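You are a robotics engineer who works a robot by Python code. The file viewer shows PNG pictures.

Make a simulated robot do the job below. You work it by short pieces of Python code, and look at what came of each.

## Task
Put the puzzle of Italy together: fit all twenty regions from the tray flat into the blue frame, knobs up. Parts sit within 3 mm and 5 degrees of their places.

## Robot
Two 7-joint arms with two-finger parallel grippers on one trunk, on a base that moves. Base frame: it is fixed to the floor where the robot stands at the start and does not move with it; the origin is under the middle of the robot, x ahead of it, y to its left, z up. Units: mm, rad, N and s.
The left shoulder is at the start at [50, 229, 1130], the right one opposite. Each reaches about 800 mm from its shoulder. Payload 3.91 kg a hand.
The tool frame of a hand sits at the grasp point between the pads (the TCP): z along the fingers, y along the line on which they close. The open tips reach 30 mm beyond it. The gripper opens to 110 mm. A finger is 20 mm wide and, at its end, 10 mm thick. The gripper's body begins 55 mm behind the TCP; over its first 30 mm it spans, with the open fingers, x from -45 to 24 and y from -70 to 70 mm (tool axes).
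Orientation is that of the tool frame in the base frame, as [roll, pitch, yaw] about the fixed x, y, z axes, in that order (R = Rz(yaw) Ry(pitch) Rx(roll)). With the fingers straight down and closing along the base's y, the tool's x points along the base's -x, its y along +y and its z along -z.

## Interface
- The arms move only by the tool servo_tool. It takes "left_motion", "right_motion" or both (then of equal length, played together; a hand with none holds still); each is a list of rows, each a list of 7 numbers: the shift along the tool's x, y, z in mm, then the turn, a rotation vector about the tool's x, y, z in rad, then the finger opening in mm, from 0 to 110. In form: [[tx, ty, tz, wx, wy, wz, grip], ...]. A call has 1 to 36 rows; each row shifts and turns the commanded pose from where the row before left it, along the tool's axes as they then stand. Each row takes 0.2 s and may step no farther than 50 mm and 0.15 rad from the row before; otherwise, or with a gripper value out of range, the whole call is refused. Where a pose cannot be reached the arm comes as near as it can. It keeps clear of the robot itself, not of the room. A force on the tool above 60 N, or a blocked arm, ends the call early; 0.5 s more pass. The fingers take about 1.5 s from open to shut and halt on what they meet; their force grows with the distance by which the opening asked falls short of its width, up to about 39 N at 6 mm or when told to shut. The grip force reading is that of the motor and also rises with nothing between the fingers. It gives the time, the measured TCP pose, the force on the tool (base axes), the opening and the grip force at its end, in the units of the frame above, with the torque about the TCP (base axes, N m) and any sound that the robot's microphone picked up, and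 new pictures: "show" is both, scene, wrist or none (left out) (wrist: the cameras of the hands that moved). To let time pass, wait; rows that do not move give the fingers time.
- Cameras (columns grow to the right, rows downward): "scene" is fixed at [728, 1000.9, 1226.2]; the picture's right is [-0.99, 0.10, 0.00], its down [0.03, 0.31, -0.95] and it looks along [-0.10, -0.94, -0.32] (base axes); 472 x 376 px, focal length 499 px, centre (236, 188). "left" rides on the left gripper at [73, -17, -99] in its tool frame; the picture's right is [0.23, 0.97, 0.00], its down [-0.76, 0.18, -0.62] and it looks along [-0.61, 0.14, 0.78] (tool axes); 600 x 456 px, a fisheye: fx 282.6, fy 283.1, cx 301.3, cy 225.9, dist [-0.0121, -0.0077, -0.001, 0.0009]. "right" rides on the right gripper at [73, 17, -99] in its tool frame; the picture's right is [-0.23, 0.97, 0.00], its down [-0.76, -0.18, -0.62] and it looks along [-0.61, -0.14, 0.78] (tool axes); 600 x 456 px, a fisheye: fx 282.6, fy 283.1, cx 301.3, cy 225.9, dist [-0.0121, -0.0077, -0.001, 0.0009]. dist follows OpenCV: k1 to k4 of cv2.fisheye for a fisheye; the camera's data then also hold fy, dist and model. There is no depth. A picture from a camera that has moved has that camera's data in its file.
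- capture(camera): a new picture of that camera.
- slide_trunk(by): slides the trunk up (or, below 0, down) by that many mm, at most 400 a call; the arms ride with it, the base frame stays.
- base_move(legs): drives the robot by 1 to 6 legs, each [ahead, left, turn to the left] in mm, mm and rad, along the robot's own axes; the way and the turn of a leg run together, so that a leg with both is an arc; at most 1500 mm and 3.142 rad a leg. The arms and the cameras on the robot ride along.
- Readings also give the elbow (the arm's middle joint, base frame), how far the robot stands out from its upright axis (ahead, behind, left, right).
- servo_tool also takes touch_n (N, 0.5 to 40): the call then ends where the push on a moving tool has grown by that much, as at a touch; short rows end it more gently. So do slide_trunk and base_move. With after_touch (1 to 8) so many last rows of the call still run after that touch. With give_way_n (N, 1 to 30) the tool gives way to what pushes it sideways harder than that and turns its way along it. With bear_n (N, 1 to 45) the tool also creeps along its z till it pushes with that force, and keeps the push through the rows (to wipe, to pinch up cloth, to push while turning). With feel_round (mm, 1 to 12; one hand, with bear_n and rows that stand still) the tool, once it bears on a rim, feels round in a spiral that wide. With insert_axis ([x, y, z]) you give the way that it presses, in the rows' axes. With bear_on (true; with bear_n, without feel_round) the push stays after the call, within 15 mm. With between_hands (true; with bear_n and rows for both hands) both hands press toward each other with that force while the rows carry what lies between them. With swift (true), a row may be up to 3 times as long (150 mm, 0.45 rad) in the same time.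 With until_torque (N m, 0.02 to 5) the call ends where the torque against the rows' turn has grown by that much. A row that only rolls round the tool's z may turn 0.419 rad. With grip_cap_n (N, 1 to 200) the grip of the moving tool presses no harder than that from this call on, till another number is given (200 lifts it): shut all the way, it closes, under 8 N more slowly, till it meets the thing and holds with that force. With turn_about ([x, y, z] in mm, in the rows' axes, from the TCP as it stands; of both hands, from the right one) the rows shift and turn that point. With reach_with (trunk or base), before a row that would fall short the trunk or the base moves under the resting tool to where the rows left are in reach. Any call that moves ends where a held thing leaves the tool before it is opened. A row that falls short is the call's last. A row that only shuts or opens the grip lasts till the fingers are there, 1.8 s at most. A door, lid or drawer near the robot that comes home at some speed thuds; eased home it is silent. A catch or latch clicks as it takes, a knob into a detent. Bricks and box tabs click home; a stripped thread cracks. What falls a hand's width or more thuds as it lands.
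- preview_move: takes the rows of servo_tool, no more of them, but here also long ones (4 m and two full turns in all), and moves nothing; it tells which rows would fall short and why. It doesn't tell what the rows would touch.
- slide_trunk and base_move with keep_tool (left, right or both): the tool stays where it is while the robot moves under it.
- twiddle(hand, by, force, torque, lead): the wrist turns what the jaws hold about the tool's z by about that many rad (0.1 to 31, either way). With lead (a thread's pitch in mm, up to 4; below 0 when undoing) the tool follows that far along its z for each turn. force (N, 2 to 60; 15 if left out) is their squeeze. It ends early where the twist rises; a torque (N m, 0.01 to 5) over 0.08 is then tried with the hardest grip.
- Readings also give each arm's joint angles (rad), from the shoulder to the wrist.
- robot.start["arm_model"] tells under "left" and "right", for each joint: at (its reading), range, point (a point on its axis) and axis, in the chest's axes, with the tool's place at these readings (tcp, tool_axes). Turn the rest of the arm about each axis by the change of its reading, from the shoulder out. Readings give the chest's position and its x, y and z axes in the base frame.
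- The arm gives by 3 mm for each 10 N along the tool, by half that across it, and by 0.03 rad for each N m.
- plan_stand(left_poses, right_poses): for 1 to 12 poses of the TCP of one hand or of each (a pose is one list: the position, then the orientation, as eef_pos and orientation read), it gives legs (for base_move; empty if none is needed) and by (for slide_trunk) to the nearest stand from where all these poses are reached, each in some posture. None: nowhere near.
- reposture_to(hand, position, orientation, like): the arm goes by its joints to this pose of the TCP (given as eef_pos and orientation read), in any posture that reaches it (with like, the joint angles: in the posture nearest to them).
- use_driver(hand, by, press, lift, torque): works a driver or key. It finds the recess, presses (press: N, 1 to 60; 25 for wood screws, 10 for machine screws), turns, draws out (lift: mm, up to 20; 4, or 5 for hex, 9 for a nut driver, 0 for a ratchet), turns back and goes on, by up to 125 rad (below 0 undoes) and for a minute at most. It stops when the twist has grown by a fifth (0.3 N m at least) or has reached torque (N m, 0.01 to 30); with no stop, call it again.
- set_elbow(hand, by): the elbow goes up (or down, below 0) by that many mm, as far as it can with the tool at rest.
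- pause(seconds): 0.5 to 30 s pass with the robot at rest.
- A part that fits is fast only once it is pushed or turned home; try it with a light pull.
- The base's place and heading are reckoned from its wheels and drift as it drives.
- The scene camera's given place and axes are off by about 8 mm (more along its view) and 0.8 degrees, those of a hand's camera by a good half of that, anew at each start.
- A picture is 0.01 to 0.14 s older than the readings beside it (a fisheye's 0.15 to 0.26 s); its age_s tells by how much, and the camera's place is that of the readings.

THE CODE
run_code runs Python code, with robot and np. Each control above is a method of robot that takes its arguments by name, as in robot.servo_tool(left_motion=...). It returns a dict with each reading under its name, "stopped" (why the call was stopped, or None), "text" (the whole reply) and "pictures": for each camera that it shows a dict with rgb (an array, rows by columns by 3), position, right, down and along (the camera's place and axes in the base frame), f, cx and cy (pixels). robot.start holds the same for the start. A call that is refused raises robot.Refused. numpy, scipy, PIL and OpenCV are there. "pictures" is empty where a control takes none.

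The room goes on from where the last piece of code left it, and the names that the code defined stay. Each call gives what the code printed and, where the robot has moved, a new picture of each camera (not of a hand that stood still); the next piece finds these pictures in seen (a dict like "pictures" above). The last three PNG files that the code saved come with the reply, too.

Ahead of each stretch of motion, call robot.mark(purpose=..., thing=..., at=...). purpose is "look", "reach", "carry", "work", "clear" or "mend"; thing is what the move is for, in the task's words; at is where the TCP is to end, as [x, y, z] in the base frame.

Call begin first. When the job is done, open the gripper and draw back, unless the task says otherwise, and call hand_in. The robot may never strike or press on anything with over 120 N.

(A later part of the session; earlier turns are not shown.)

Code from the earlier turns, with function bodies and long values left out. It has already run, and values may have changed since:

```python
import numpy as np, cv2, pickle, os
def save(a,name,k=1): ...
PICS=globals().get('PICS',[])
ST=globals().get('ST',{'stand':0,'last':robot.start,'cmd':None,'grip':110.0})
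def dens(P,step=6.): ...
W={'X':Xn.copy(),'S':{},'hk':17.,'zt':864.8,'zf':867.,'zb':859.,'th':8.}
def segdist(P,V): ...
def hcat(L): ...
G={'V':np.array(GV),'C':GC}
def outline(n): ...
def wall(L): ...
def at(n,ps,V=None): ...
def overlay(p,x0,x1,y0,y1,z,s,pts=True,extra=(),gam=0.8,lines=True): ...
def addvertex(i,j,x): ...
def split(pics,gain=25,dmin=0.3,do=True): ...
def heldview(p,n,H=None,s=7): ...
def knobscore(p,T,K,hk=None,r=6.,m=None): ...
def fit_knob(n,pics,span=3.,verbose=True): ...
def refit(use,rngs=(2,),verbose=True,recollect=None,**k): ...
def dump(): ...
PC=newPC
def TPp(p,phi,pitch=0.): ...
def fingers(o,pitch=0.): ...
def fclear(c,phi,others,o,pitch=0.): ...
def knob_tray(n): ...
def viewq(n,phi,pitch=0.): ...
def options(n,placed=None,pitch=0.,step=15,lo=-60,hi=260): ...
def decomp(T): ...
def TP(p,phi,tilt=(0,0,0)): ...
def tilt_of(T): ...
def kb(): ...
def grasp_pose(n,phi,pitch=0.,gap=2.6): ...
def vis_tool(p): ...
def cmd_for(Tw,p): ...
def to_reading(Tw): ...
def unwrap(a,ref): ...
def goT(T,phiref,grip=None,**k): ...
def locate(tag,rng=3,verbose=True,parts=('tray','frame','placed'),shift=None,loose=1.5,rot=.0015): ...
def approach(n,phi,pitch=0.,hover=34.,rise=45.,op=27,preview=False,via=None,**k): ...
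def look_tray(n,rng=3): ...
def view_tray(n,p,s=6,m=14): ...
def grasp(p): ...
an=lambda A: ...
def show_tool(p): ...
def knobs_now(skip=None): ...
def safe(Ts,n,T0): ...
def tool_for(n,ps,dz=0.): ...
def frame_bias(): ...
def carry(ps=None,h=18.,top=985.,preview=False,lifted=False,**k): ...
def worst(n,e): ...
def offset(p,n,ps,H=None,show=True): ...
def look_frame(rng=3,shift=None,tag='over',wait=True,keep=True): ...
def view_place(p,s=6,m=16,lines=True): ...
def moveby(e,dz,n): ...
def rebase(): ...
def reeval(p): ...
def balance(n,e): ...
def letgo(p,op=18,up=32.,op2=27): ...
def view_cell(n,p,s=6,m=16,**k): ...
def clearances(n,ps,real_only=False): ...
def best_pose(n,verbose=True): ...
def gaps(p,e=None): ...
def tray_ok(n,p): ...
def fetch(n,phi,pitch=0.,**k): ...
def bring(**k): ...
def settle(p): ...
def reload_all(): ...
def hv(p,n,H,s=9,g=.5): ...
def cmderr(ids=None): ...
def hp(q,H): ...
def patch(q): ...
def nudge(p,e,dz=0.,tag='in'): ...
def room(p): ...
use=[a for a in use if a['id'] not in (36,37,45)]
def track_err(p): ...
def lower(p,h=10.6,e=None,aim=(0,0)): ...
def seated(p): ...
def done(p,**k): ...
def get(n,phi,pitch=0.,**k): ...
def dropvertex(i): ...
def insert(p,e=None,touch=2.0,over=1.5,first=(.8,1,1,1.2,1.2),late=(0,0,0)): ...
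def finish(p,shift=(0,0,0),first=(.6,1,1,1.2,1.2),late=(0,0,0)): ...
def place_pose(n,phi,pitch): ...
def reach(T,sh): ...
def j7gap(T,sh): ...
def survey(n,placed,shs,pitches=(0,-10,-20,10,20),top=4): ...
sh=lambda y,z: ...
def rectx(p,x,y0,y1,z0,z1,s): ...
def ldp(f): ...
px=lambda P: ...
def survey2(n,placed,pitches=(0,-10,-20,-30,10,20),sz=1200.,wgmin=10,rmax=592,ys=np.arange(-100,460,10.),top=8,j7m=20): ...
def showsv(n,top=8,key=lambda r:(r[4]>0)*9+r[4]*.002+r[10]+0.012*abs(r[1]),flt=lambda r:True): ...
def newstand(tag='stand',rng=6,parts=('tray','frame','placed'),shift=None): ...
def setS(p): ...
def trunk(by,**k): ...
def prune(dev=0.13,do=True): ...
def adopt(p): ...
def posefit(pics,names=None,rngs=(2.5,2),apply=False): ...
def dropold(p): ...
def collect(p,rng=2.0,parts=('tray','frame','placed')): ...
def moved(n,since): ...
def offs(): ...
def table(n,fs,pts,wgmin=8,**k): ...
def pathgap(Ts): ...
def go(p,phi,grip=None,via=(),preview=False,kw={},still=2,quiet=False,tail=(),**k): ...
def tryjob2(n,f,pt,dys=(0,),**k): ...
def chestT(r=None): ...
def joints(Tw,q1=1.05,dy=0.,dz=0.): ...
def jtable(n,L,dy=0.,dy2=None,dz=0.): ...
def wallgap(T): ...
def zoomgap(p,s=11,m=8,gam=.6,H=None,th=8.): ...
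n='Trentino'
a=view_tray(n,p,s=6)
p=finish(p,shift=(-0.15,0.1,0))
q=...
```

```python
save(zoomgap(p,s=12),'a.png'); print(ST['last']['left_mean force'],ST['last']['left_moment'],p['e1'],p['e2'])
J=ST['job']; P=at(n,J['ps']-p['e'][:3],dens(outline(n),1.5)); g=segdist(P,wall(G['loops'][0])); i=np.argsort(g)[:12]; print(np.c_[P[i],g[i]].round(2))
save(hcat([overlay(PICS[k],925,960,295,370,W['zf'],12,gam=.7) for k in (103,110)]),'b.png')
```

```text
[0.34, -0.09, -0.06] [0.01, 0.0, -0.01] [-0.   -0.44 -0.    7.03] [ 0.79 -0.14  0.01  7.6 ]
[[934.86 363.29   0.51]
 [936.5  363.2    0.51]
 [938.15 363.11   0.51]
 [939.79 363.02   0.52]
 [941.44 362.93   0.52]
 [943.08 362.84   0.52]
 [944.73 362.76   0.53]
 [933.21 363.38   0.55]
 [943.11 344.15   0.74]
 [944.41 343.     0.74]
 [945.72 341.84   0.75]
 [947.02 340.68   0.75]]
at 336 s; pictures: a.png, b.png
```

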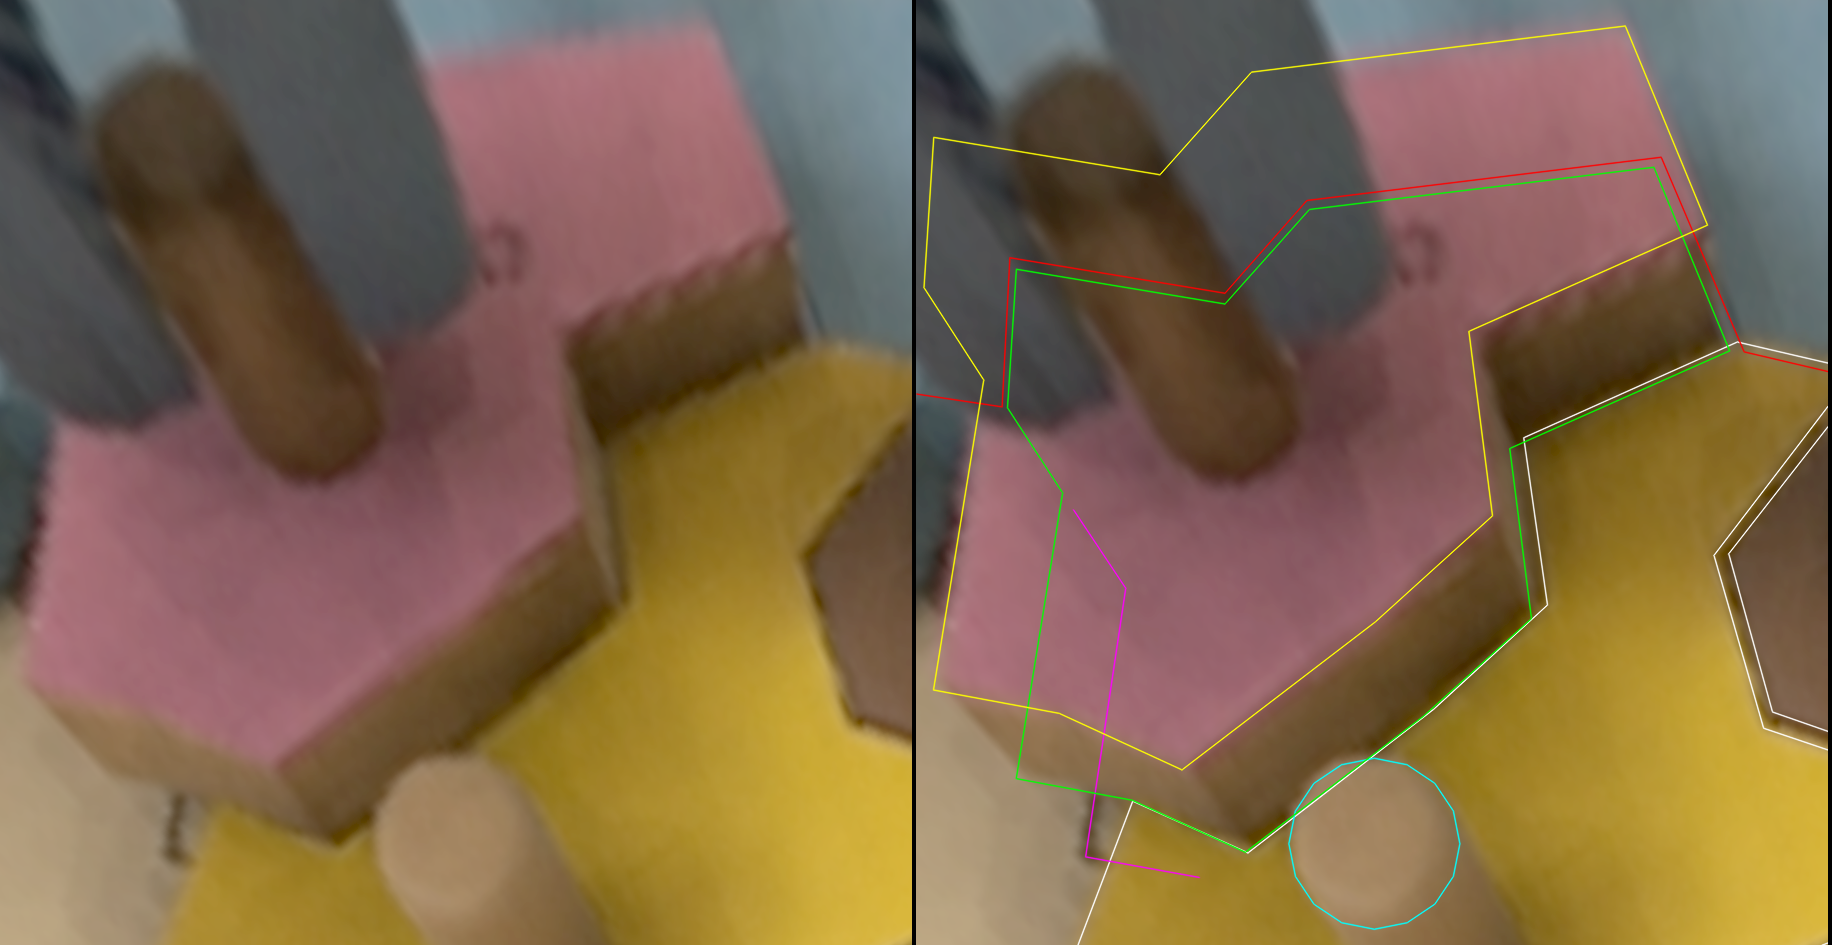

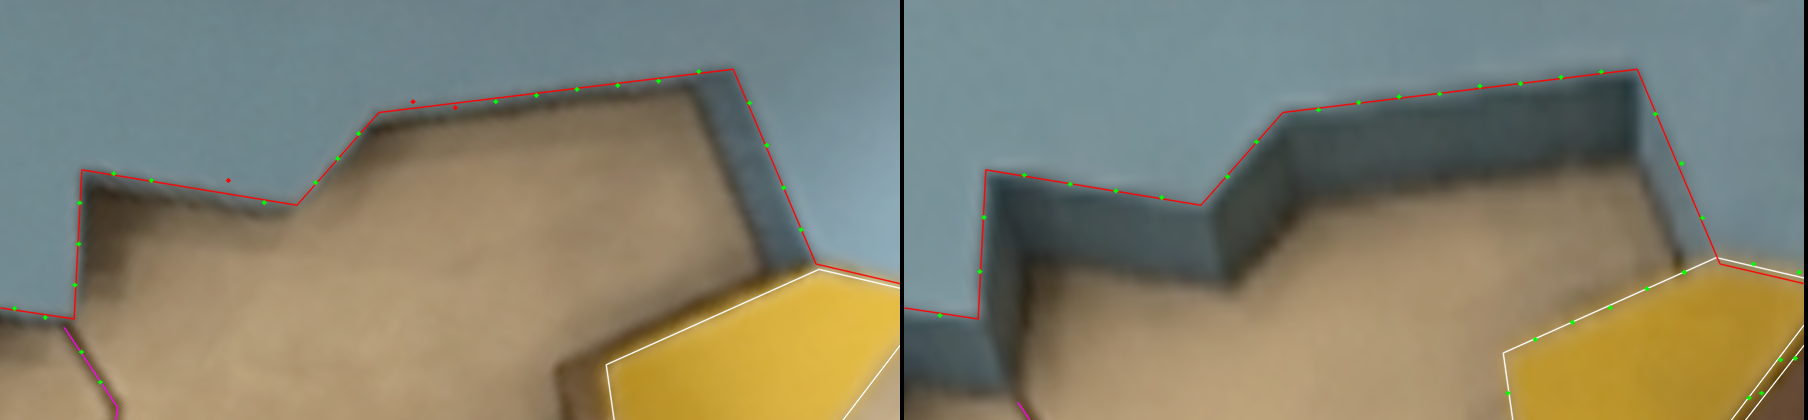

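```python
p=finish(p,shift=(-0.3,-0.45,0),first=(-0.2,0.3,.6,1,1.2))
if seated(p): q=done(p)
```

```text
t 338.3 p [915.1 338.  904.3] phi 19.86 zax [415. 158.] F [-0.3, -0.7, 0.9] M [-0.02, 0.01, 0.01] open 10.0 39.0 q [1.121, 1.908, -2.08, 1.03, -1.058, 0.476, -2.747] elb [594.3, 260.4, 1244.3] stop stopped in row 10 (left hand): the force on the tool changed by as much as was asked; the commanded pose now lies on the row's line, as far along as the tool got
122 Tre in           n= 392 mad 0.16 out  3% tool-read [ 0.5  -0.05 -1.26] [ 0.03 -0.06 -0.01]
to add: dx 0.22 dy 0.23 dth -0.07 deg, height 0.10 (0.1..0.2), worst edge 0.34
held n=21 mad 0.07 d [-0.08 -0.27  0.13] [ 0.41 -0.32 -0.16] sd [0.3  0.21 0.27] [0.45 0.43 0.65]
gaps {'wall': 0.74, 'Veneto': 0.26}
room {'wall': 0.74, 'Veneto': 0.26, 'Lombardia*': 0.91}
SEATED
123 Tre left         n= 416 mad 0.17 out  1% tool-read [ 0.44  0.33 -0.2 ] [ 0.03 -0.04 -0.1 ]
Trentino lies off by [ 0.05 -0.08] -0.34 deg worst edge 0.24 pts 43 None
123 Tre left         n= 417 mad 0.15 out  1% tool-read [ 0.35  0.3  -0.19] [ 0.03 -0.04 -0.09]
X [ 1.83  0.35 -3.8 ] [-0.01 -0.35 -0.1 ] {'zt': 864.23, 'zf': 866.05, 'zb': 858.24, 'th': 8.93, 'dp': 0.63, 'dw': 0.24}
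{'Sic': (-0.2, 0.4, -0.1), 'Pug': (0.2, -0.7, -0.1), 'Cam': (-0.1, -0.5, 0.3), 'Laz': (-0.4, 0.3, -0.0), 'Mol': (-0.8, 0.4, -1.3), 'Abr': (-0.3, 0.8, 0.6), 'Mar': (0.4, 0.1, -0.4), 'Umb': (-1.4, -0.1, -0.5), 'Tos': (-0.1, 0.5, 0.1), 'Bas': (0.5, -0.4, 0.5), 'Cal': (0.4, 0.2, 0.2), 'Emi': (-0.2, 0.8, -0.1), 'Ven': (0.3, 0.2, 0.0), 'Fri': (0.5, 0.4, -0.6), 'Lig': (-0.4, 0.1, -0.1), 'Tre': (0.1, -0.1, -0.3)}
at 341 s; pictures: scene, left, a.png, b.png
```

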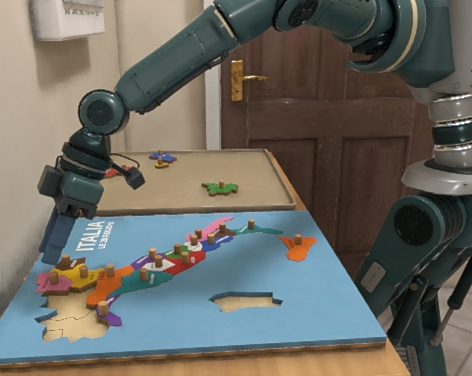

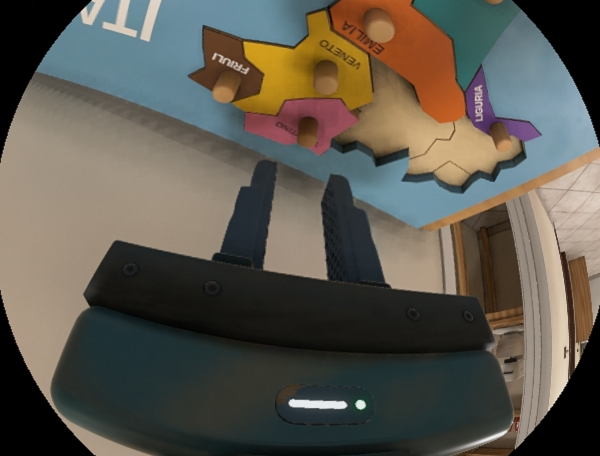

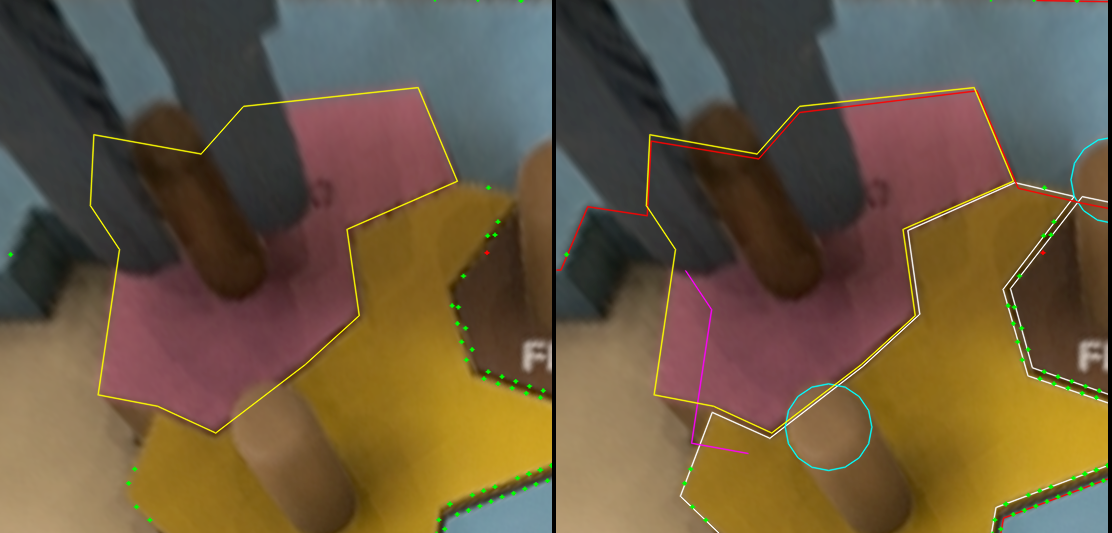

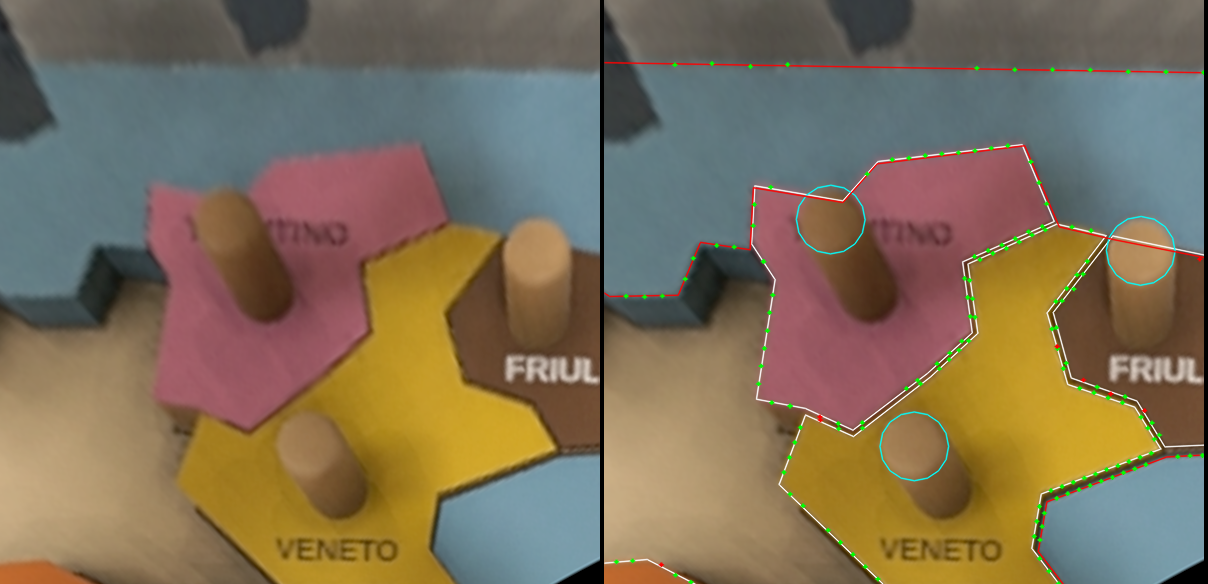

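```python
posefit([PICS[122],PICS[123]],['Veneto','Emilia','Friuli','Liguria','Toscana']); best_pose('Lombardia'); table('Lombardia',(110,115,120,125),(-12,-15,-18),dys=(0,-15))
```

```text
Veneto     n=129 moved [ 0.04 -0.07] -0.07 deg (edge 0.13) | off home [0.37 0.08] -0.02 deg
Emilia     n=137 moved [-0.05 -0.07] -0.02 deg (edge 0.08) | off home [-0.23  0.73] -0.12 deg
Friuli     n= 54 moved [0.02 0.01] 0.09 deg (edge 0.05) | off home [0.48 0.42] -0.48 deg
Liguria    n= 71 moved [-0.01 -0.05] -0.01 deg (edge 0.05) | off home [-0.43  0.04] -0.12 deg
Toscana    n= 75 moved [ 0.22 -0.32] 0.51 deg (edge 0.59) | off home [0.11 0.23] 0.56 deg
aim [-0.2   0.11] -0.28 deg {'wall': np.float64(0.81), 'Veneto': np.float64(0.95), 'Piemonte*': np.float64(1.05), 'Trentino': np.float64(1.2), 'Emilia': np.float64(0.77)}
Lombardia turn -82
   110 -12 wall 233  23 room 28.5 seen 0.69 err 0.25 0:ok -15:[11 joint 7 a 9.0]
   110 -15 wall 231  27 room 28.5 seen 0.71 err 0.25 0:ok -15:ok
   110 -18 wall 229  31 room 28.5 seen 0.71 err 0.25 0:ok -15:ok
   115 -12 wall 224  20 room 28.5 seen 0.69 err 0.25 0:ok -15:ok
   115 -15 wall 221  24 room 28.5 seen 0.69 err 0.25 0:ok -15:ok
   115 -18 wall 218  27 room 28.5 seen 0.70 err 0.25 0:ok -15:ok
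   120 -12 wall 216  17 room 28.0 seen 0.69 err 0.26 0:ok -15:ok
   120 -15 wall 212  21 room 28.0 seen 0.69 err 0.26 0:ok -15:ok
   120 -18 wall 209  25 room 28.0 seen 0.69 err 0.26 0:ok -15:ok
   125 -12 wall 208  15 room 27.1 seen 0.70 err 0.27 0:ok -15:ok
   125 -15 wall 204  19 room 27.1 seen 0.69 err 0.27 0:ok -15:ok
   125 -18 wall 201  22 room 27.1 seen 0.69 err 0.27 0:ok -15:ok
at 341 s; pictures: scene
```

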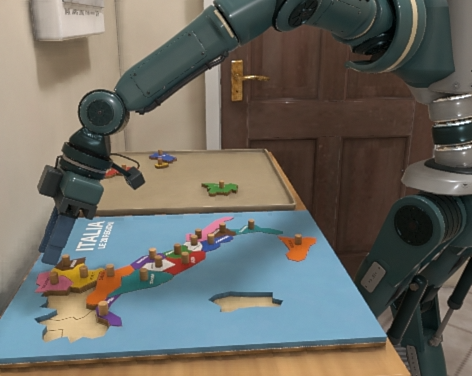

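```python
moved('Toscana',115); n='Lombardia'; q=get(n,118,-15,turn=(0.2,0.93))
if q is not None: prune(); print(carry(best_pose(n),preview=True,turn=(.14,.8)))
```

```text
every row is in reach wall (23.5, 0) 21
t 345.3 p [651.9 -71.1 929.4] phi 117.89 zax [-123.  229.] F [-0.4, -0.1, -0.7] M [-0.02, -0.01, 0.01] open 27.0 0.0 q [0.426, 1.52, -0.752, 2.039, -1.641, 1.532, 0.471] elb [657.3, 172.7, 1197.6] stop None
  err [-0.28  1.45  0.78] [ 0.02  0.11 -0.18] rows 21
124 Lom over         n= 104 mad 0.11 out  0% tool-read [ 0.34 -0.24 -0.25] [-0.01  0.04  0.03]
Lombardia knob moved [-0.05  0.98] pics [124]
tray pose moved [-0.53 -0.1 ] 0.03 knob [-1.51 -0.01] pts 68
to go [ -1.19  -1.79 -30.7 ] [ 0.04 -0.09  0.14]
tray fit 68 good 1.00
t 347.7 p [652.4 -74.  897.4] phi 117.89 zax [-123.  229.] F [-0.7, -0.4, 0.2] M [0.01, -0.01, -0.01] open 27.0 0.0 q [0.391, 1.459, -0.785, 1.993, -1.71, 1.492, 0.471] elb [657.4, 167.3, 1177.9] stop None
  err [ 1.4   0.34 -0.52] [-0.02  0.2  -0.32] rows 8
t 348.9 p [652.5 -73.9 897.4] phi 117.89 zax [-123.  229.] F [0.5, 0.7, -0.5] M [0.0, -0.02, 0.02] open 10.1 38.8 q [0.391, 1.459, -0.785, 1.993, -1.71, 1.492, 0.471] elb [657.4, 167.3, 1177.9] stop None
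125 Lom grip         n=  15 mad 0.06 out  0% tool-read [ 0.26 -0.1   0.36] [ 0.02 -0.06  0.02]
held n=82 mad 0.17 d [-0.68 -0.92  0.37] [-0.08  0.08  0.02] sd [0.07 0.08 0.12] [0.13 0.1  0.07]
knob in tool [1.73 0.39 1.01]
125 Lom grip         n=  15 mad 0.07 out  0% tool-read [0.08 0.11 0.37] [ 0.01 -0.04  0.01]
X [ 1.83  0.35 -3.83] [-0.01 -0.35 -0.1 ] {'zt': 864.25, 'zf': 866.08, 'zb': 858.29, 'th': 8.91, 'dp': 0.62, 'dw': 0.25}
held n=81 mad 0.19 d [-0.59 -0.12  0.19] [-0.    0.04  0.04] sd [0.06 0.06 0.09] [0.1  0.09 0.07]
aim [-0.19  0.11] -0.27 deg {'wall': np.float64(0.81), 'Veneto': np.float64(0.95), 'Piemonte*': np.float64(1.03), 'Trentino': np.float64(1.19), 'Emilia': np.float64(0.76)}
every row is in reach wall (23.5, 16) 21 clear of knobs (np.float64(14.0), 17, np.float64(14.0), np.float64(-3.3)) top z 974
None
at 349 s; pictures: scene, left, a.png
```

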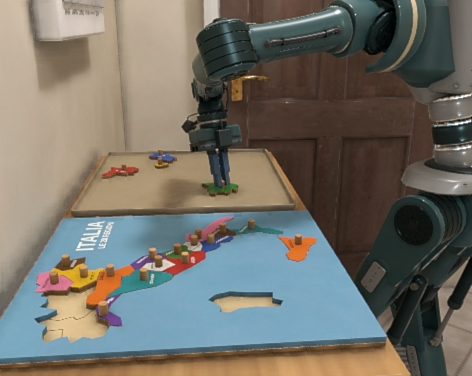

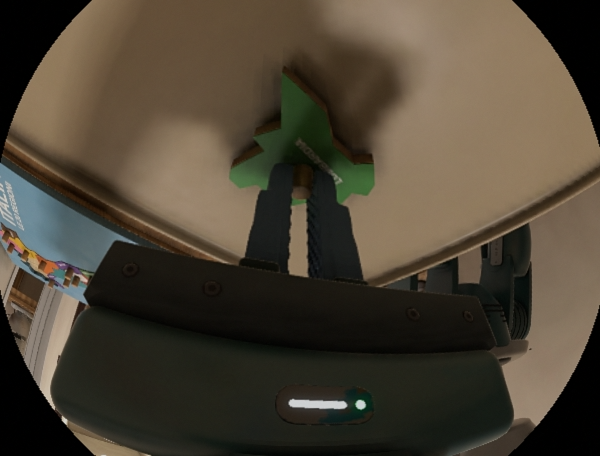

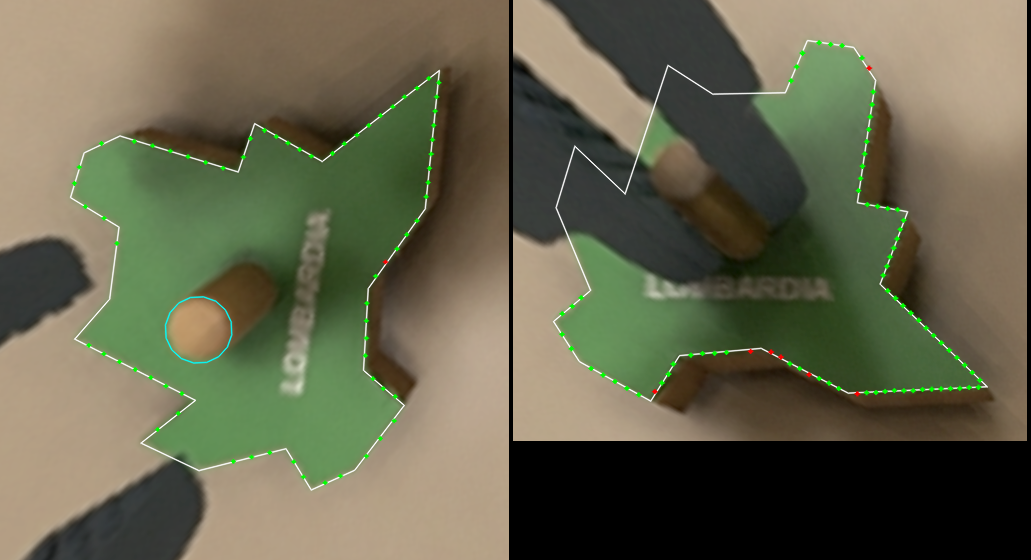

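```python
p=bring(turn=(.14,.8))
if p is not None and np.hypot(*p['e'][:2])<4: p=lower(p,h=11.); room(p); save(zoomgap(p,s=9),'a.png')
```

```text
every row is in reach wall (23.5, 16) 21 clear of knobs (np.float64(14.0), 17, np.float64(14.0), np.float64(-3.3)) top z 974
t 353.3 p [893.8 386.1 920.6] phi 36.24 zax [205. 151.] F [0.8, 0.3, -0.7] M [-0.01, 0.0, 0.02] open 10.1 39.1 q [1.267, 1.874, -2.18, 0.738, -0.876, 0.85, -2.768] elb [597.3, 257.0, 1228.5] stop None
  err [1.93 0.77 0.36] [-0.24  0.24  0.16] rows 21
126 Lom over         n= 391 mad 0.16 out  1% tool-read [ 0.29  0.08 -0.8 ] [ 0.08 -0.06 -0.01]
held n=79 mad 0.16 d [-0.38 -0.47  0.09] [ 0.07 -0.07 -0.05] sd [0.06 0.06 0.09] [0.1  0.09 0.06]
to add: dx -0.76 dy 0.21 dth -0.16 deg, height 19.12, worst edge 0.86
126 Lom over         n= 389 mad 0.14 out  1% tool-read [ 0.29  0.08 -0.78] [ 0.07 -0.05 -0.01]
X [ 1.82  0.35 -3.82] [-0.01 -0.35 -0.1 ] {'zt': 864.26, 'zf': 866.09, 'zb': 858.3, 'th': 8.91, 'dp': 0.62, 'dw': 0.25}
held n=81 mad 0.19 d [-0.59 -0.12  0.19] [-0.01  0.04  0.04] sd [0.06 0.06 0.09] [0.1  0.09 0.07]
aim [-0.19  0.11] -0.27 deg {'wall': np.float64(0.81), 'Veneto': np.float64(0.95), 'Piemonte*': np.float64(1.03), 'Trentino': np.float64(1.15), 'Emilia': np.float64(0.76)}
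held n=79 mad 0.16 d [-0.38 -0.47  0.09] [ 0.07 -0.07 -0.05] sd [0.06 0.06 0.09] [0.1  0.09 0.06]
to add: dx -0.76 dy 0.21 dth -0.16 deg, height 19.14, worst edge 0.86
play now [ 0.54 -0.11] 0.24
127 Lom low          n= 360 mad 0.15 out  2% tool-read [ 0.44 -1.06  0.12] [ 0.03 -0.04 -0.  ]
held n=71 mad 0.16 d [-0.32 -0.43  0.08] [ 0.06 -0.05 -0.  ] sd [0.06 0.07 0.09] [0.1  0.09 0.08]
to add: dx 0.10 dy -0.27 dth -0.18 deg, height 11.34, worst edge 0.38
asked [-0.49  0.15] 0.04 got [-0.86  0.48] 0.03
gaps {'wall': 0.58, 'Veneto': 1.21, 'Trentino': 1.44, 'Emilia': 0.83}
room {'wall': 0.58, 'Veneto': 1.21, 'Piemonte*': 0.75, 'Trentino': 1.44, 'Emilia': 0.83}
at 356 s; pictures: scene, left, b.png, a.png
```

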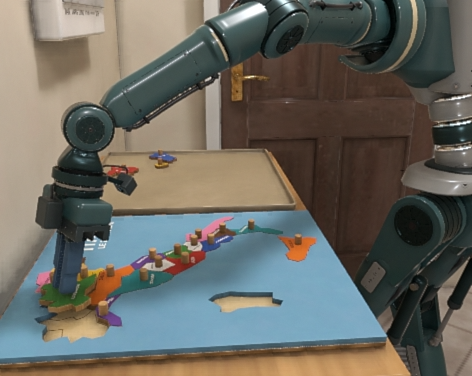

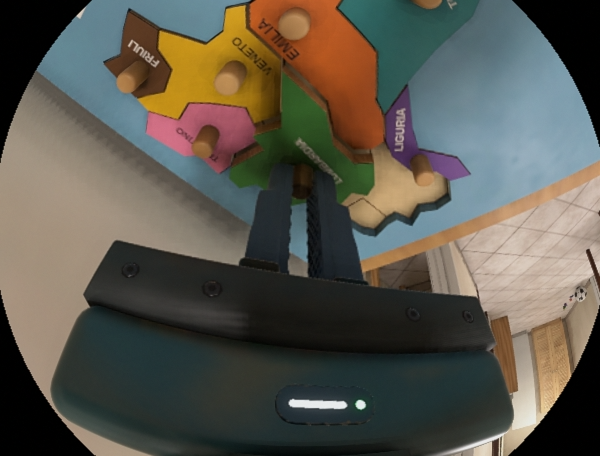

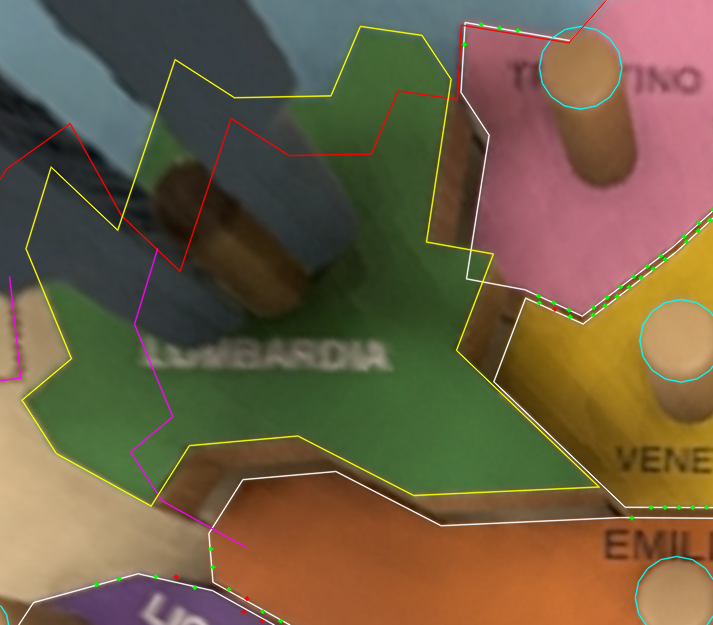

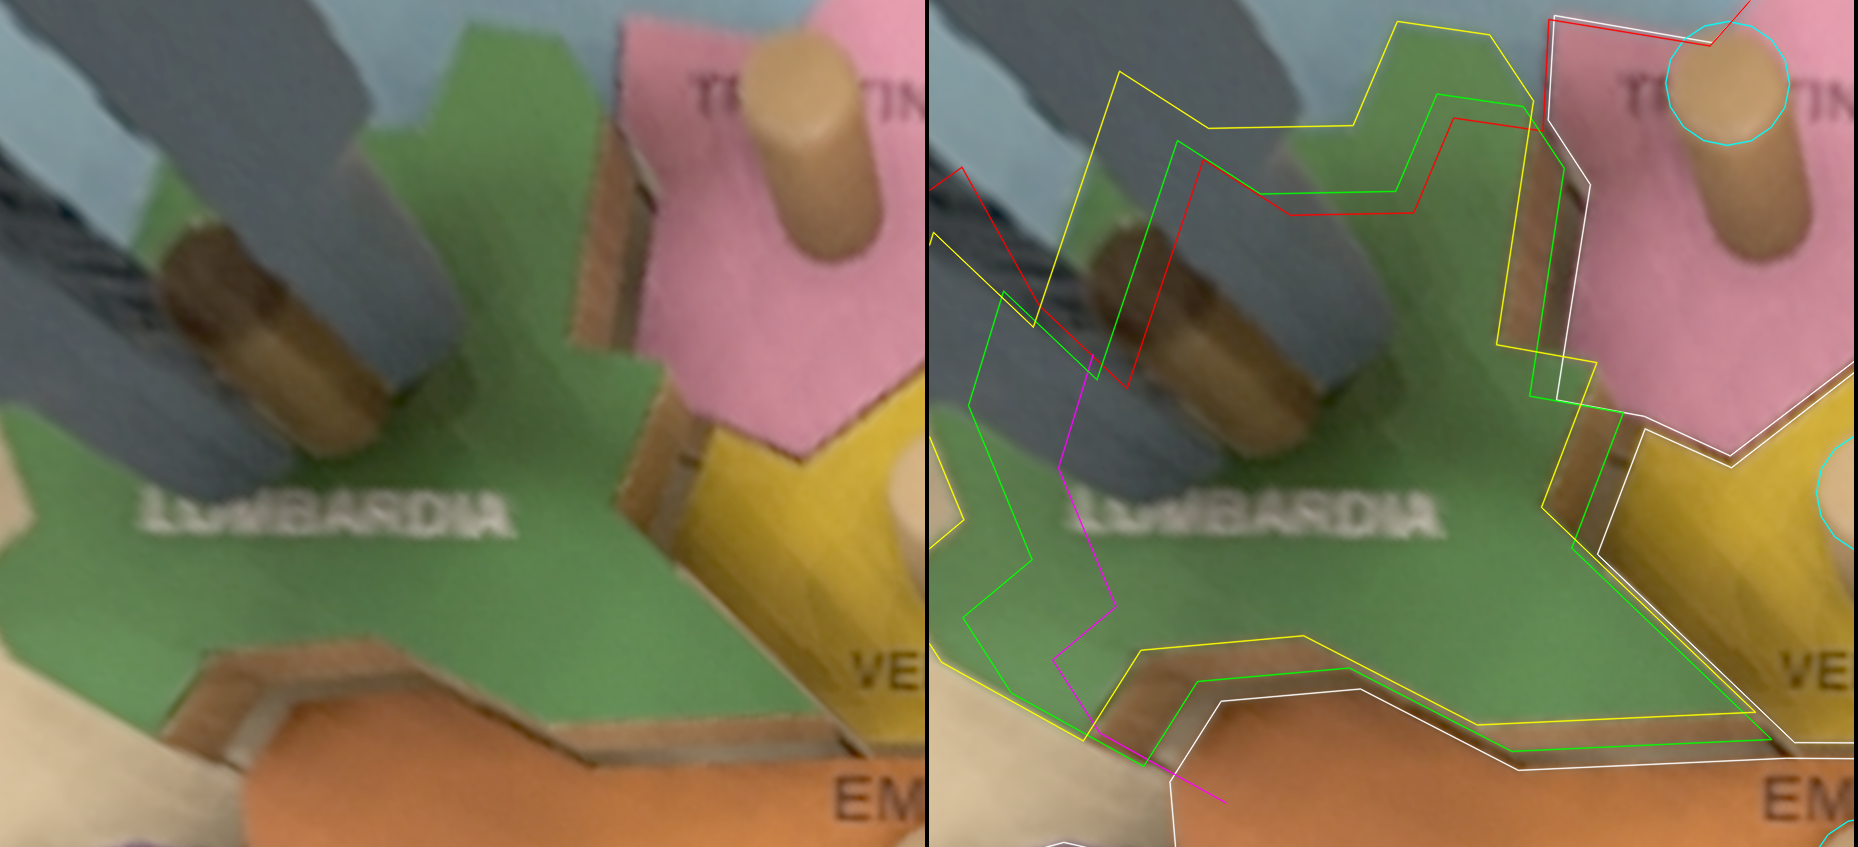

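```python
p=finish(p,shift=(-0.05,-0.5,0))
if seated(p): q=done(p)
```

```text
t 358.3 p [892.8 385.9 900.5] phi 36.30 zax [204. 151.] F [0.0, -0.2, 0.1] M [-0.02, -0.02, 0.03] open 10.1 39.1 q [1.356, 1.841, -2.321, 0.707, -0.819, 0.817, -2.791] elb [605.7, 254.2, 1218.5] stop stopped in row 11 (left hand): the force on the tool changed by as much as was asked; the commanded pose now lies on the row's line, as far along as the tool got
128 Lom in           n= 398 mad 0.19 out  7% tool-read [-0.1  -0.44  0.04] [ 0.08 -0.06  0.03]
to add: dx -0.23 dy 0.81 dth -0.21 deg, height 0.01 (-0.2..0.2), worst edge 0.92
held n=56 mad 0.29 d [-1.09 -1.42  1.24] [-0.38  0.79  0.56] sd [0.1  0.1  0.16] [0.25 0.18 0.08]
gaps {'wall': 0.25, 'Veneto': -0.05, 'Trentino': 0.09, 'Emilia': -0.3}
room {'wall': 0.25, 'Veneto': -0.05, 'Piemonte*': 1.55, 'Trentino': 0.09, 'Emilia': -0.3}
SEATED
129 Lom left         n= 452 mad 0.24 out  5% tool-read [ 0.88 -1.02 -0.96] [ 0.1  -0.01  0.02]
Lombardia lies off by [-0.21 -0.83] -0.01 deg worst edge 0.86 pts 63 None
129 Lom left         n= 453 mad 0.23 out  3% tool-read [ 0.84 -0.93 -0.97] [ 0.09 -0.01  0.02]
X [ 1.83  0.32 -3.86] [-0.01 -0.35 -0.1 ] {'zt': 864.31, 'zf': 866.14, 'zb': 858.35, 'th': 8.91, 'dp': 0.61, 'dw': 0.25}
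{'Sic': (-0.2, 0.4, -0.1), 'Pug': (0.2, -0.7, -0.1), 'Cam': (-0.1, -0.5, 0.3), 'Laz': (-0.4, 0.4, -0.0), 'Mol': (-0.8, 0.4, -1.3), 'Abr': (-0.2, 0.8, 0.6), 'Mar': (0.4, 0.1, -0.4), 'Umb': (-1.4, -0.0, -0.4), 'Tos': (-0.1, 0.3, 0.3), 'Bas': (0.5, -0.4, 0.5), 'Cal': (0.4, 0.2, 0.2), 'Emi': (-0.2, 0.8, -0.1), 'Ven': (0.3, 0.1, 0.1), 'Fri': (0.5, 0.5, -0.6), 'Lig': (-0.4, 0.1, -0.1), 'Tre': (0.1, -0.1, -0.3), 'Lom': (-0.2, -0.8, -0.0)}
at 361 s; pictures: scene, left, a.png, b.png
```

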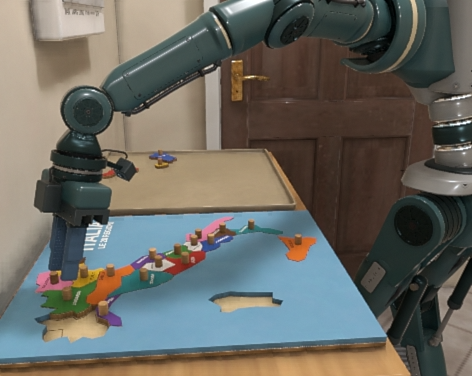

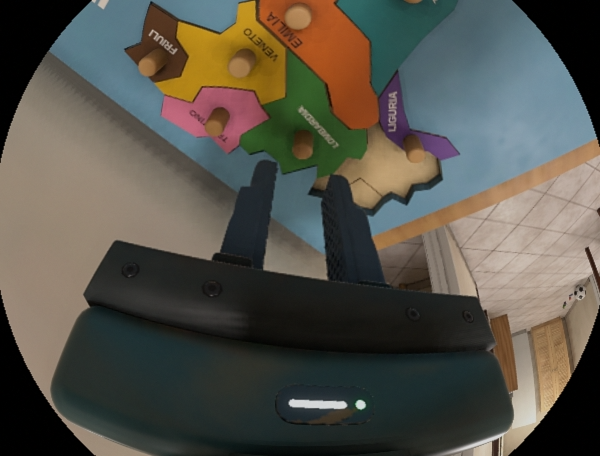

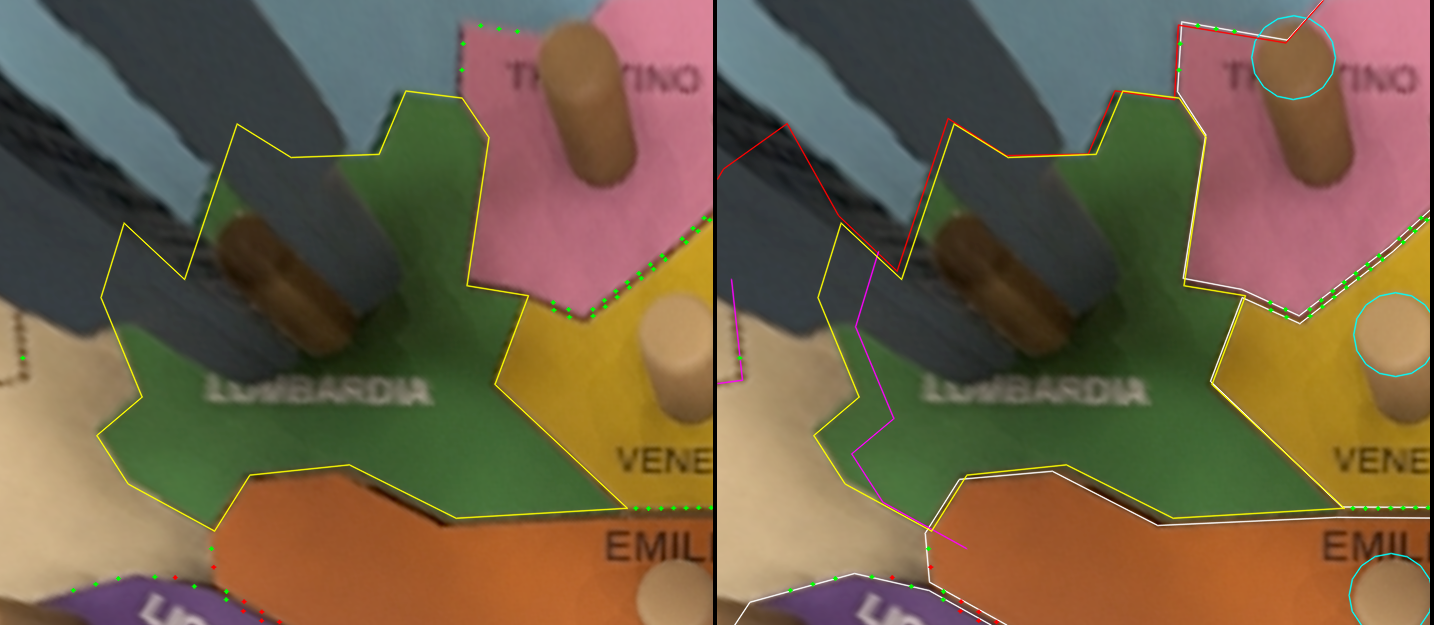

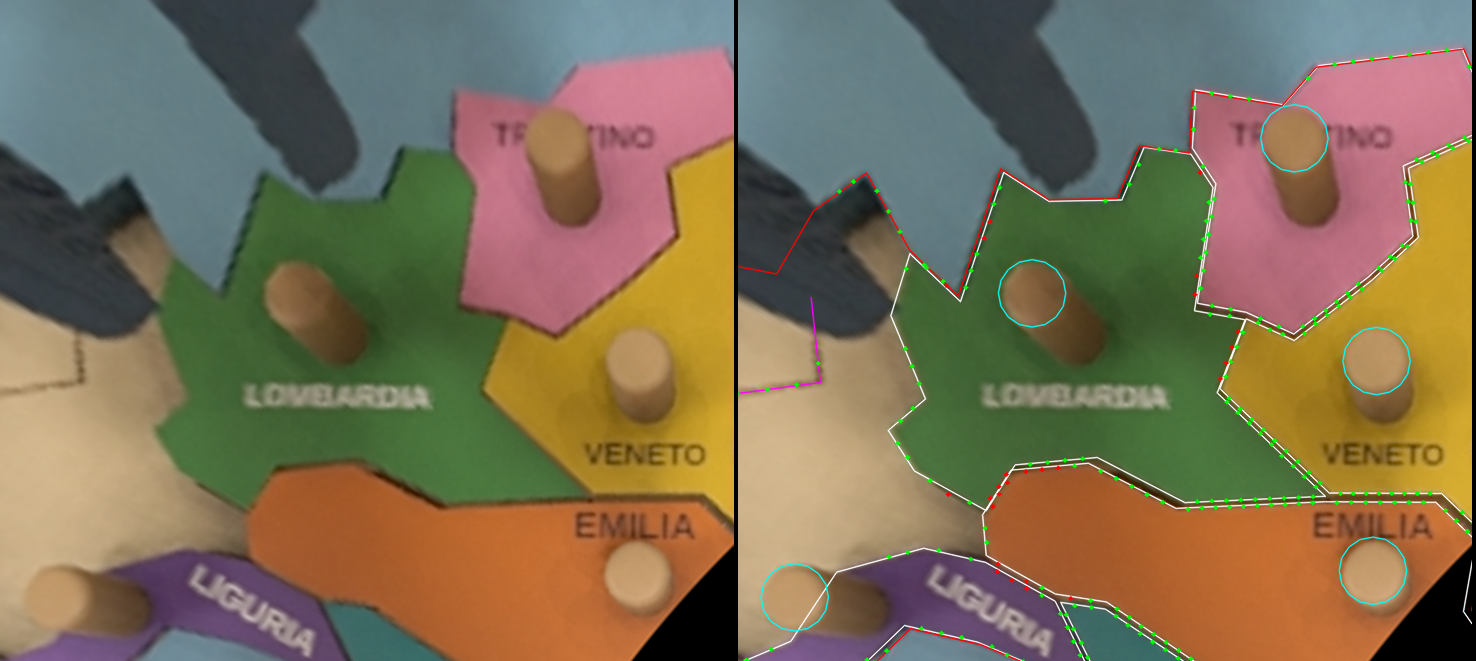

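```python
for k in ('Emilia','Veneto','Trentino'): moved(k,128)
refit(use,(2,2),recollect=use[-2:],verbose=2,it=4); offs(); best_pose('Piemonte'); best_pose('Aosta')
table('Piemonte',(90,100,110,120,210,220,230,240,250,260),(-20,-10,0,10,20),wgmin=12,dys=(0,-50))
```

```text
128 Lom in           n= 400 mad 0.14 out  2% tool-read [-0.17 -0.59  0.19] [ 0.07 -0.    0.03]
129 Lom left         n= 451 mad 0.16 out  1% tool-read [ 0.75 -1.14 -0.79] [0.1  0.   0.01]
X [ 1.84  0.32 -3.85] [-0.01 -0.35 -0.1 ] {'zt': 864.26, 'zf': 866.09, 'zb': 858.3, 'th': 8.91, 'dp': 0.62, 'dw': 0.25}
{'Sic': (-0.2, 0.4, -0.1), 'Pug': (0.2, -0.7, -0.1), 'Cam': (-0.1, -0.5, 0.3), 'Laz': (-0.4, 0.4, -0.0), 'Mol': (-0.8, 0.4, -1.3), 'Abr': (-0.2, 0.8, 0.6), 'Mar': (0.4, 0.1, -0.4), 'Umb': (-1.4, -0.0, -0.4), 'Tos': (-0.2, 0.3, 0.3), 'Bas': (0.5, -0.4, 0.5), 'Cal': (0.4, 0.2, 0.2), 'Emi': (-0.4, 0.2, 0.2), 'Ven': (0.3, -0.3, 0.2), 'Fri': (0.5, 0.3, -0.7), 'Lig': (-0.5, 0.1, -0.1), 'Tre': (0.1, -0.4, -0.1), 'Lom': (-0.3, -1.0, -0.0)}
aim [-0.03 -0.16] 0.05 deg {'wall': np.float64(0.76), 'Lombardia': np.float64(1.35), 'Liguria': np.float64(1.2), 'Emilia': np.float64(0.75), 'Aosta*': np.float64(1.28)}
aim [-0.21 -0.25] -0.21 deg {'wall': np.float64(0.99), 'Piemonte*': np.float64(0.96)}
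Piemonte turn -60
    90 -20 wall  16  60 room 14.1 seen 0.72 err 0.22 0:[4,5,6 the arm i 11.0] -50:[10,11 joint 7 a 22.0]
    90 -10 wall  16  47 room 16.4 seen 0.71 err 0.22 0:[10,11 joint 7 a 18.0] -50:[10,11 joint 7 a 60.0]
    90   0 wall  17  35 room 18.8 seen 0.71 err 0.23 0:[10,11 joint 7 a 61.0] -50:[10,11 joint 3,  111.0]
    90  10 wall  17  15 room 16.4 seen 0.70 err 0.23 0:[10,11 joint 7 a 129.0] -50:[9,10,11 the arm i 10.0]
   100   0 wall  14  32 room 20.3 seen 0.72 err 0.24 0:[10,11 joint 3 a 60.0] -50:[10,11 joint 3 a 111.0]
   100  10 wall  17  14 room 18.0 seen 0.72 err 0.24 0:[10,11 joint 3 a 126.0] -50:[9,10,11 the arm i 7.0]
   110  10 wall  12  16 room 16.0 seen 0.73 err 0.24 0:[10,11 the arm i 125.0] -50:[10,11 joint 3 a 172.0]
   210  20 wall  26  39 room  7.3 seen 0.69 err 0.27 0:[10,11 the arm i 15.0] -50:[10,11 the arm i 60.0]
   220  10 wall  14  19 room  6.0 seen 0.71 err 0.26 0:[10,11 the arm i 19.0] -50:[10,11 the arm i 69.0]
   220  20 wall  31  41 room  5.1 seen 0.70 err 0.27 0:[11 the arm i 42.0] -50:[10,11 the arm i 45.0]
   230  10 wall  23  22 room  6.7 seen 0.69 err 0.27 0:[10,11 the arm i 11.0] -50:[10,11 the arm i 60.0]
   230  20 wall  34  45 room  4.8 seen 0.69 err 0.27 0:ok -50:[10,11 the arm i 32.0]
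   240  10 wall  21  27 room  9.1 seen 0.76 err 0.22 0:[10,11 the arm i 3.0] -50:[10,11 the arm i 53.0]
   240  20 wall  28  50 room  6.8 seen 0.75 err 0.22 0:ok -50:[10,11 the arm i 19.0]
   250  10 wall  18  28 room 12.2 seen 0.69 err 0.26 0:[11 the arm i 31.0] -50:[10,11 the arm i 50.0]
   250  20 wall  23  50 room  9.9 seen 0.69 err 0.26 0:ok -50:[10,11 joint 4 a 7.0]
   260   0 wall  15  12 room 17.1 seen 0.68 err 0.30 0:[10,11 joint 3 a 52.0] -50:[10,11 joint 3 a 104.0]
   260  10 wall  17  31 room 14.7 seen 0.67 err 0.30 0:[11 the arm i 26.0] -50:[10,11 the arm i 47.0]
   260  20 wall  19  52 room 12.3 seen 0.65 err 0.30 0:[5,6 the arm i 42.0] -50:[11 joint 4 a 50.0]
at 361 s; pictures: scene
```

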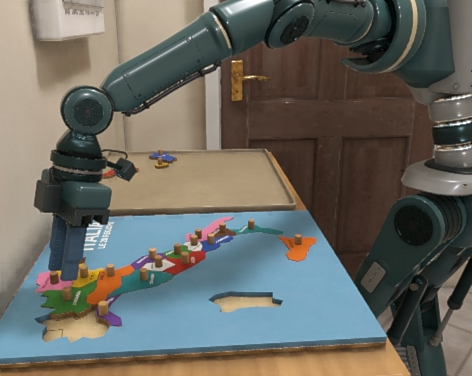

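```python
table('Sardegna',(120,140,160,180,-20,-40),(-20,0,10,20),wgmin=12,dys=(0,-50,-100))
```

```text
Sardegna turn 51
   120 -20 wall  53 151 room 70.1 seen 0.40 err 1.01 0:[4,5,6,7 the arm i 81.0] -50:[4,5,6 the arm i 29.0] -100:ok
   120   0 wall  77 197 room 74.7 seen 0.38 err 1.04 0:ok -50:ok -100:ok
   120  10 wall  88 217 room 72.4 seen 0.35 err 1.15 0:ok -50:ok -100:ok
   120  20 wall 100 240 room 70.1 seen 0.34 err 1.27 0:ok -50:ok -100:ok
   140 -20 wall  24 157 room 66.0 seen 0.63 err 0.30 0:[4,5,6,7 the arm i 91.0] -50:[4,5,6 the arm i 38.0] -100:[11 joint 3 a 42.0]
   140   0 wall  60 203 room 69.4 seen 0.51 err 0.31 0:ok -50:ok -100:ok
   140  10 wall  76 223 room 67.6 seen 0.48 err 0.31 0:ok -50:ok -100:ok
   140  20 wall  93 245 room 66.0 seen 0.43 err 0.35 0:ok -50:ok -100:ok
   160   0 wall  54 215 room 67.7 seen 0.68 err 0.26 0:ok -50:ok -100:ok
   160  10 wall  74 232 room 66.9 seen 0.68 err 0.26 0:ok -50:ok -100:ok
   160  20 wall  95 251 room 66.2 seen 0.63 err 0.27 0:ok -50:ok -100:ok
   180 -20 wall  15 208 room 69.7 seen 0.76 err 0.24 0:[4,5,6,7 the arm i 87.0] -50:[4,5,6 joint 4 a 14.0] -100:[10,11 joint 3 a 28.0]
   180   0 wall  61 238 room 69.7 seen 0.75 err 0.24 0:ok -50:ok -100:ok
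   180  10 wall  81 250 room 69.7 seen 0.74 err 0.24 0:ok -50:ok -100:ok
   180  20 wall 104 259 room 69.7 seen 0.74 err 0.24 0:ok -50:ok -100:ok
   -20 -20 wall 125 254 room 66.2 seen 0.70 err 0.34 0:ok -50:ok -100:[11 joint 3,  11.0]
   -20   0 wall  97 229 room 67.7 seen 0.69 err 0.34 0:ok -50:ok -100:[10,11 joint 2,  36.0]
   -20  10 wall  75 209 room 66.9 seen 0.68 err 0.34 0:[4,5,6 the arm i 30.0] -50:[11 joint 7 a 62.0] -100:[10,11 joint 7 a 70.0]
   -20  20 wall  36 185 room 66.2 seen 0.68 err 0.34 0:[4,5,6,7 the arm i 77.0] -50:[4,5,6,10,11 the arm i 32.0] -100:[5,10,11 the arm i 20.0]
   -40 -20 wall 110 270 room 66.0 seen 0.70 err 0.34 0:ok -50:ok -100:[11 joint 3,  27.0]
   -40   0 wall  87 241 room 69.4 seen 0.64 err 0.35 0:[10,11 joint 2,  52.0] -50:[10,11 joint 2,  117.0] -100:[10,11 joint 2,  185.0]
   -40  10 wall  69 214 room 67.6 seen 0.63 err 0.35 0:[4,5,6,10,11 joint 7 a 34.0] -50:[10,11 joint 7 a 121.0] -100:[10,11 joint 7 a 198.0]
   -40  20 wall  50 174 room 66.0 seen 0.61 err 0.36 0:[4,5,6,7,10,11 joint 7 a 84.0] -50:[4,5,6,10,11 joint 7 a 38.0] -100:[5,9,10,11 joint 7 a 42.0]
at 361 s; pictures: scene
```

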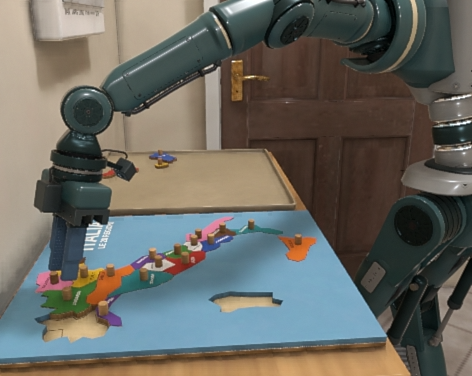

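```python
table('Piemonte',(90,100,230,240,250),(-10,0,10,15,20),wgmin=13,dys=(30,60,90,120))
```

```text
Piemonte turn -60
    90 -10 wall  16  47 room 16.4 seen 0.71 err 0.22 30:[4,5,6 the arm i 6.0] 60:[4,5,6 the arm i 33.0] 90:[4,5,6,7 the arm i 62.0] 120:[4,5,6,7 the arm i 91.0]
    90   0 wall  17  35 room 18.8 seen 0.71 err 0.23 30:[10,11 joint 7 a 38.0] 60:[5,6,10,11 the arm i 51.0] 90:[4,5,6 joint 4 a 29.0] 120:[4,5,6,7 the arm i 61.0]
    90  10 wall  17  15 room 16.4 seen 0.70 err 0.23 30:[10,11 joint 3,  97.0] 60:[10,11 joint 3,  65.0] 90:[5,10,11 joint 4 a 32.0] 120:[4,5,6,11 joint 4 a 24.0]
   100   0 wall  14  32 room 20.3 seen 0.72 err 0.24 30:[10,11 joint 3 a 29.0] 60:[5,6,11 the arm i 50.0] 90:[4,5,6 joint 4 a 29.0] 120:[4,5,6,7 the arm i 61.0]
   100  10 wall  17  14 room 18.0 seen 0.72 err 0.24 30:[10,11 joint 3 a 96.0] 60:[10,11 the arm i 68.0] 90:[10,11 the arm i 37.0] 120:[4,5,6,11 joint 4 a 15.0]
   230  10 wall  23  22 room  6.7 seen 0.69 err 0.27 30:ok 60:[5 the arm i 21.0] 90:[4,5,6 the arm i 20.0] 120:[4,5,6,7 the arm i 49.0]
   230  15 wall  30  33 room  5.8 seen 0.69 err 0.27 30:ok 60:[5 the arm i 31.0] 90:[4,5,6 the arm i 19.0] 120:[4,5,6,7 joint 4 a 43.0]
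   230  20 wall  34  45 room  4.8 seen 0.69 err 0.27 30:ok 60:[5 the arm i 32.0] 90:[4,5,6 the arm i 18.0] 120:[4,5,6 the arm i 43.0]
   240  10 wall  21  27 room  9.1 seen 0.76 err 0.22 30:ok 60:[4,5,6 the arm i 4.0] 90:[4,5,6 the arm i 30.0] 120:[4,5,6,7 the arm i 57.0]
   240  15 wall  24  38 room  7.9 seen 0.76 err 0.22 30:ok 60:[4,5,6 joint 4 a 8.0] 90:[4,5,6 the arm i 30.0] 120:[4,5,6,7 the arm i 56.0]
   240  20 wall  28  50 room  6.8 seen 0.75 err 0.22 30:[5 the arm i 7.0] 60:[4,5,6 the arm i 11.0] 90:[4,5,6 the arm i 33.0] 120:[4,5,6,7 the arm i 54.0]
   250  10 wall  18  28 room 12.2 seen 0.69 err 0.26 30:[5 the arm i 10.0] 60:[4,5,6 the arm i 14.0] 90:[4,5,6 the arm i 38.0] 120:[4,5,6,7 the arm i 63.0]
   250  15 wall  20  39 room 11.0 seen 0.69 err 0.26 30:[5 the arm i 31.0] 60:[4,5,6 the arm i 20.0] 90:[4,5,6,7 the arm i 41.0] 120:[4,5,6,7 joint 4 a 64.0]
   250  20 wall  23  50 room  9.9 seen 0.69 err 0.26 30:[4,5,6 the arm i 4.0] 60:[4,5,6 the arm i 25.0] 90:[4,5,6,7 the arm i 45.0] 120:[4,5,6,7 the arm i 66.0]
at 361 s; pictures: scene
```

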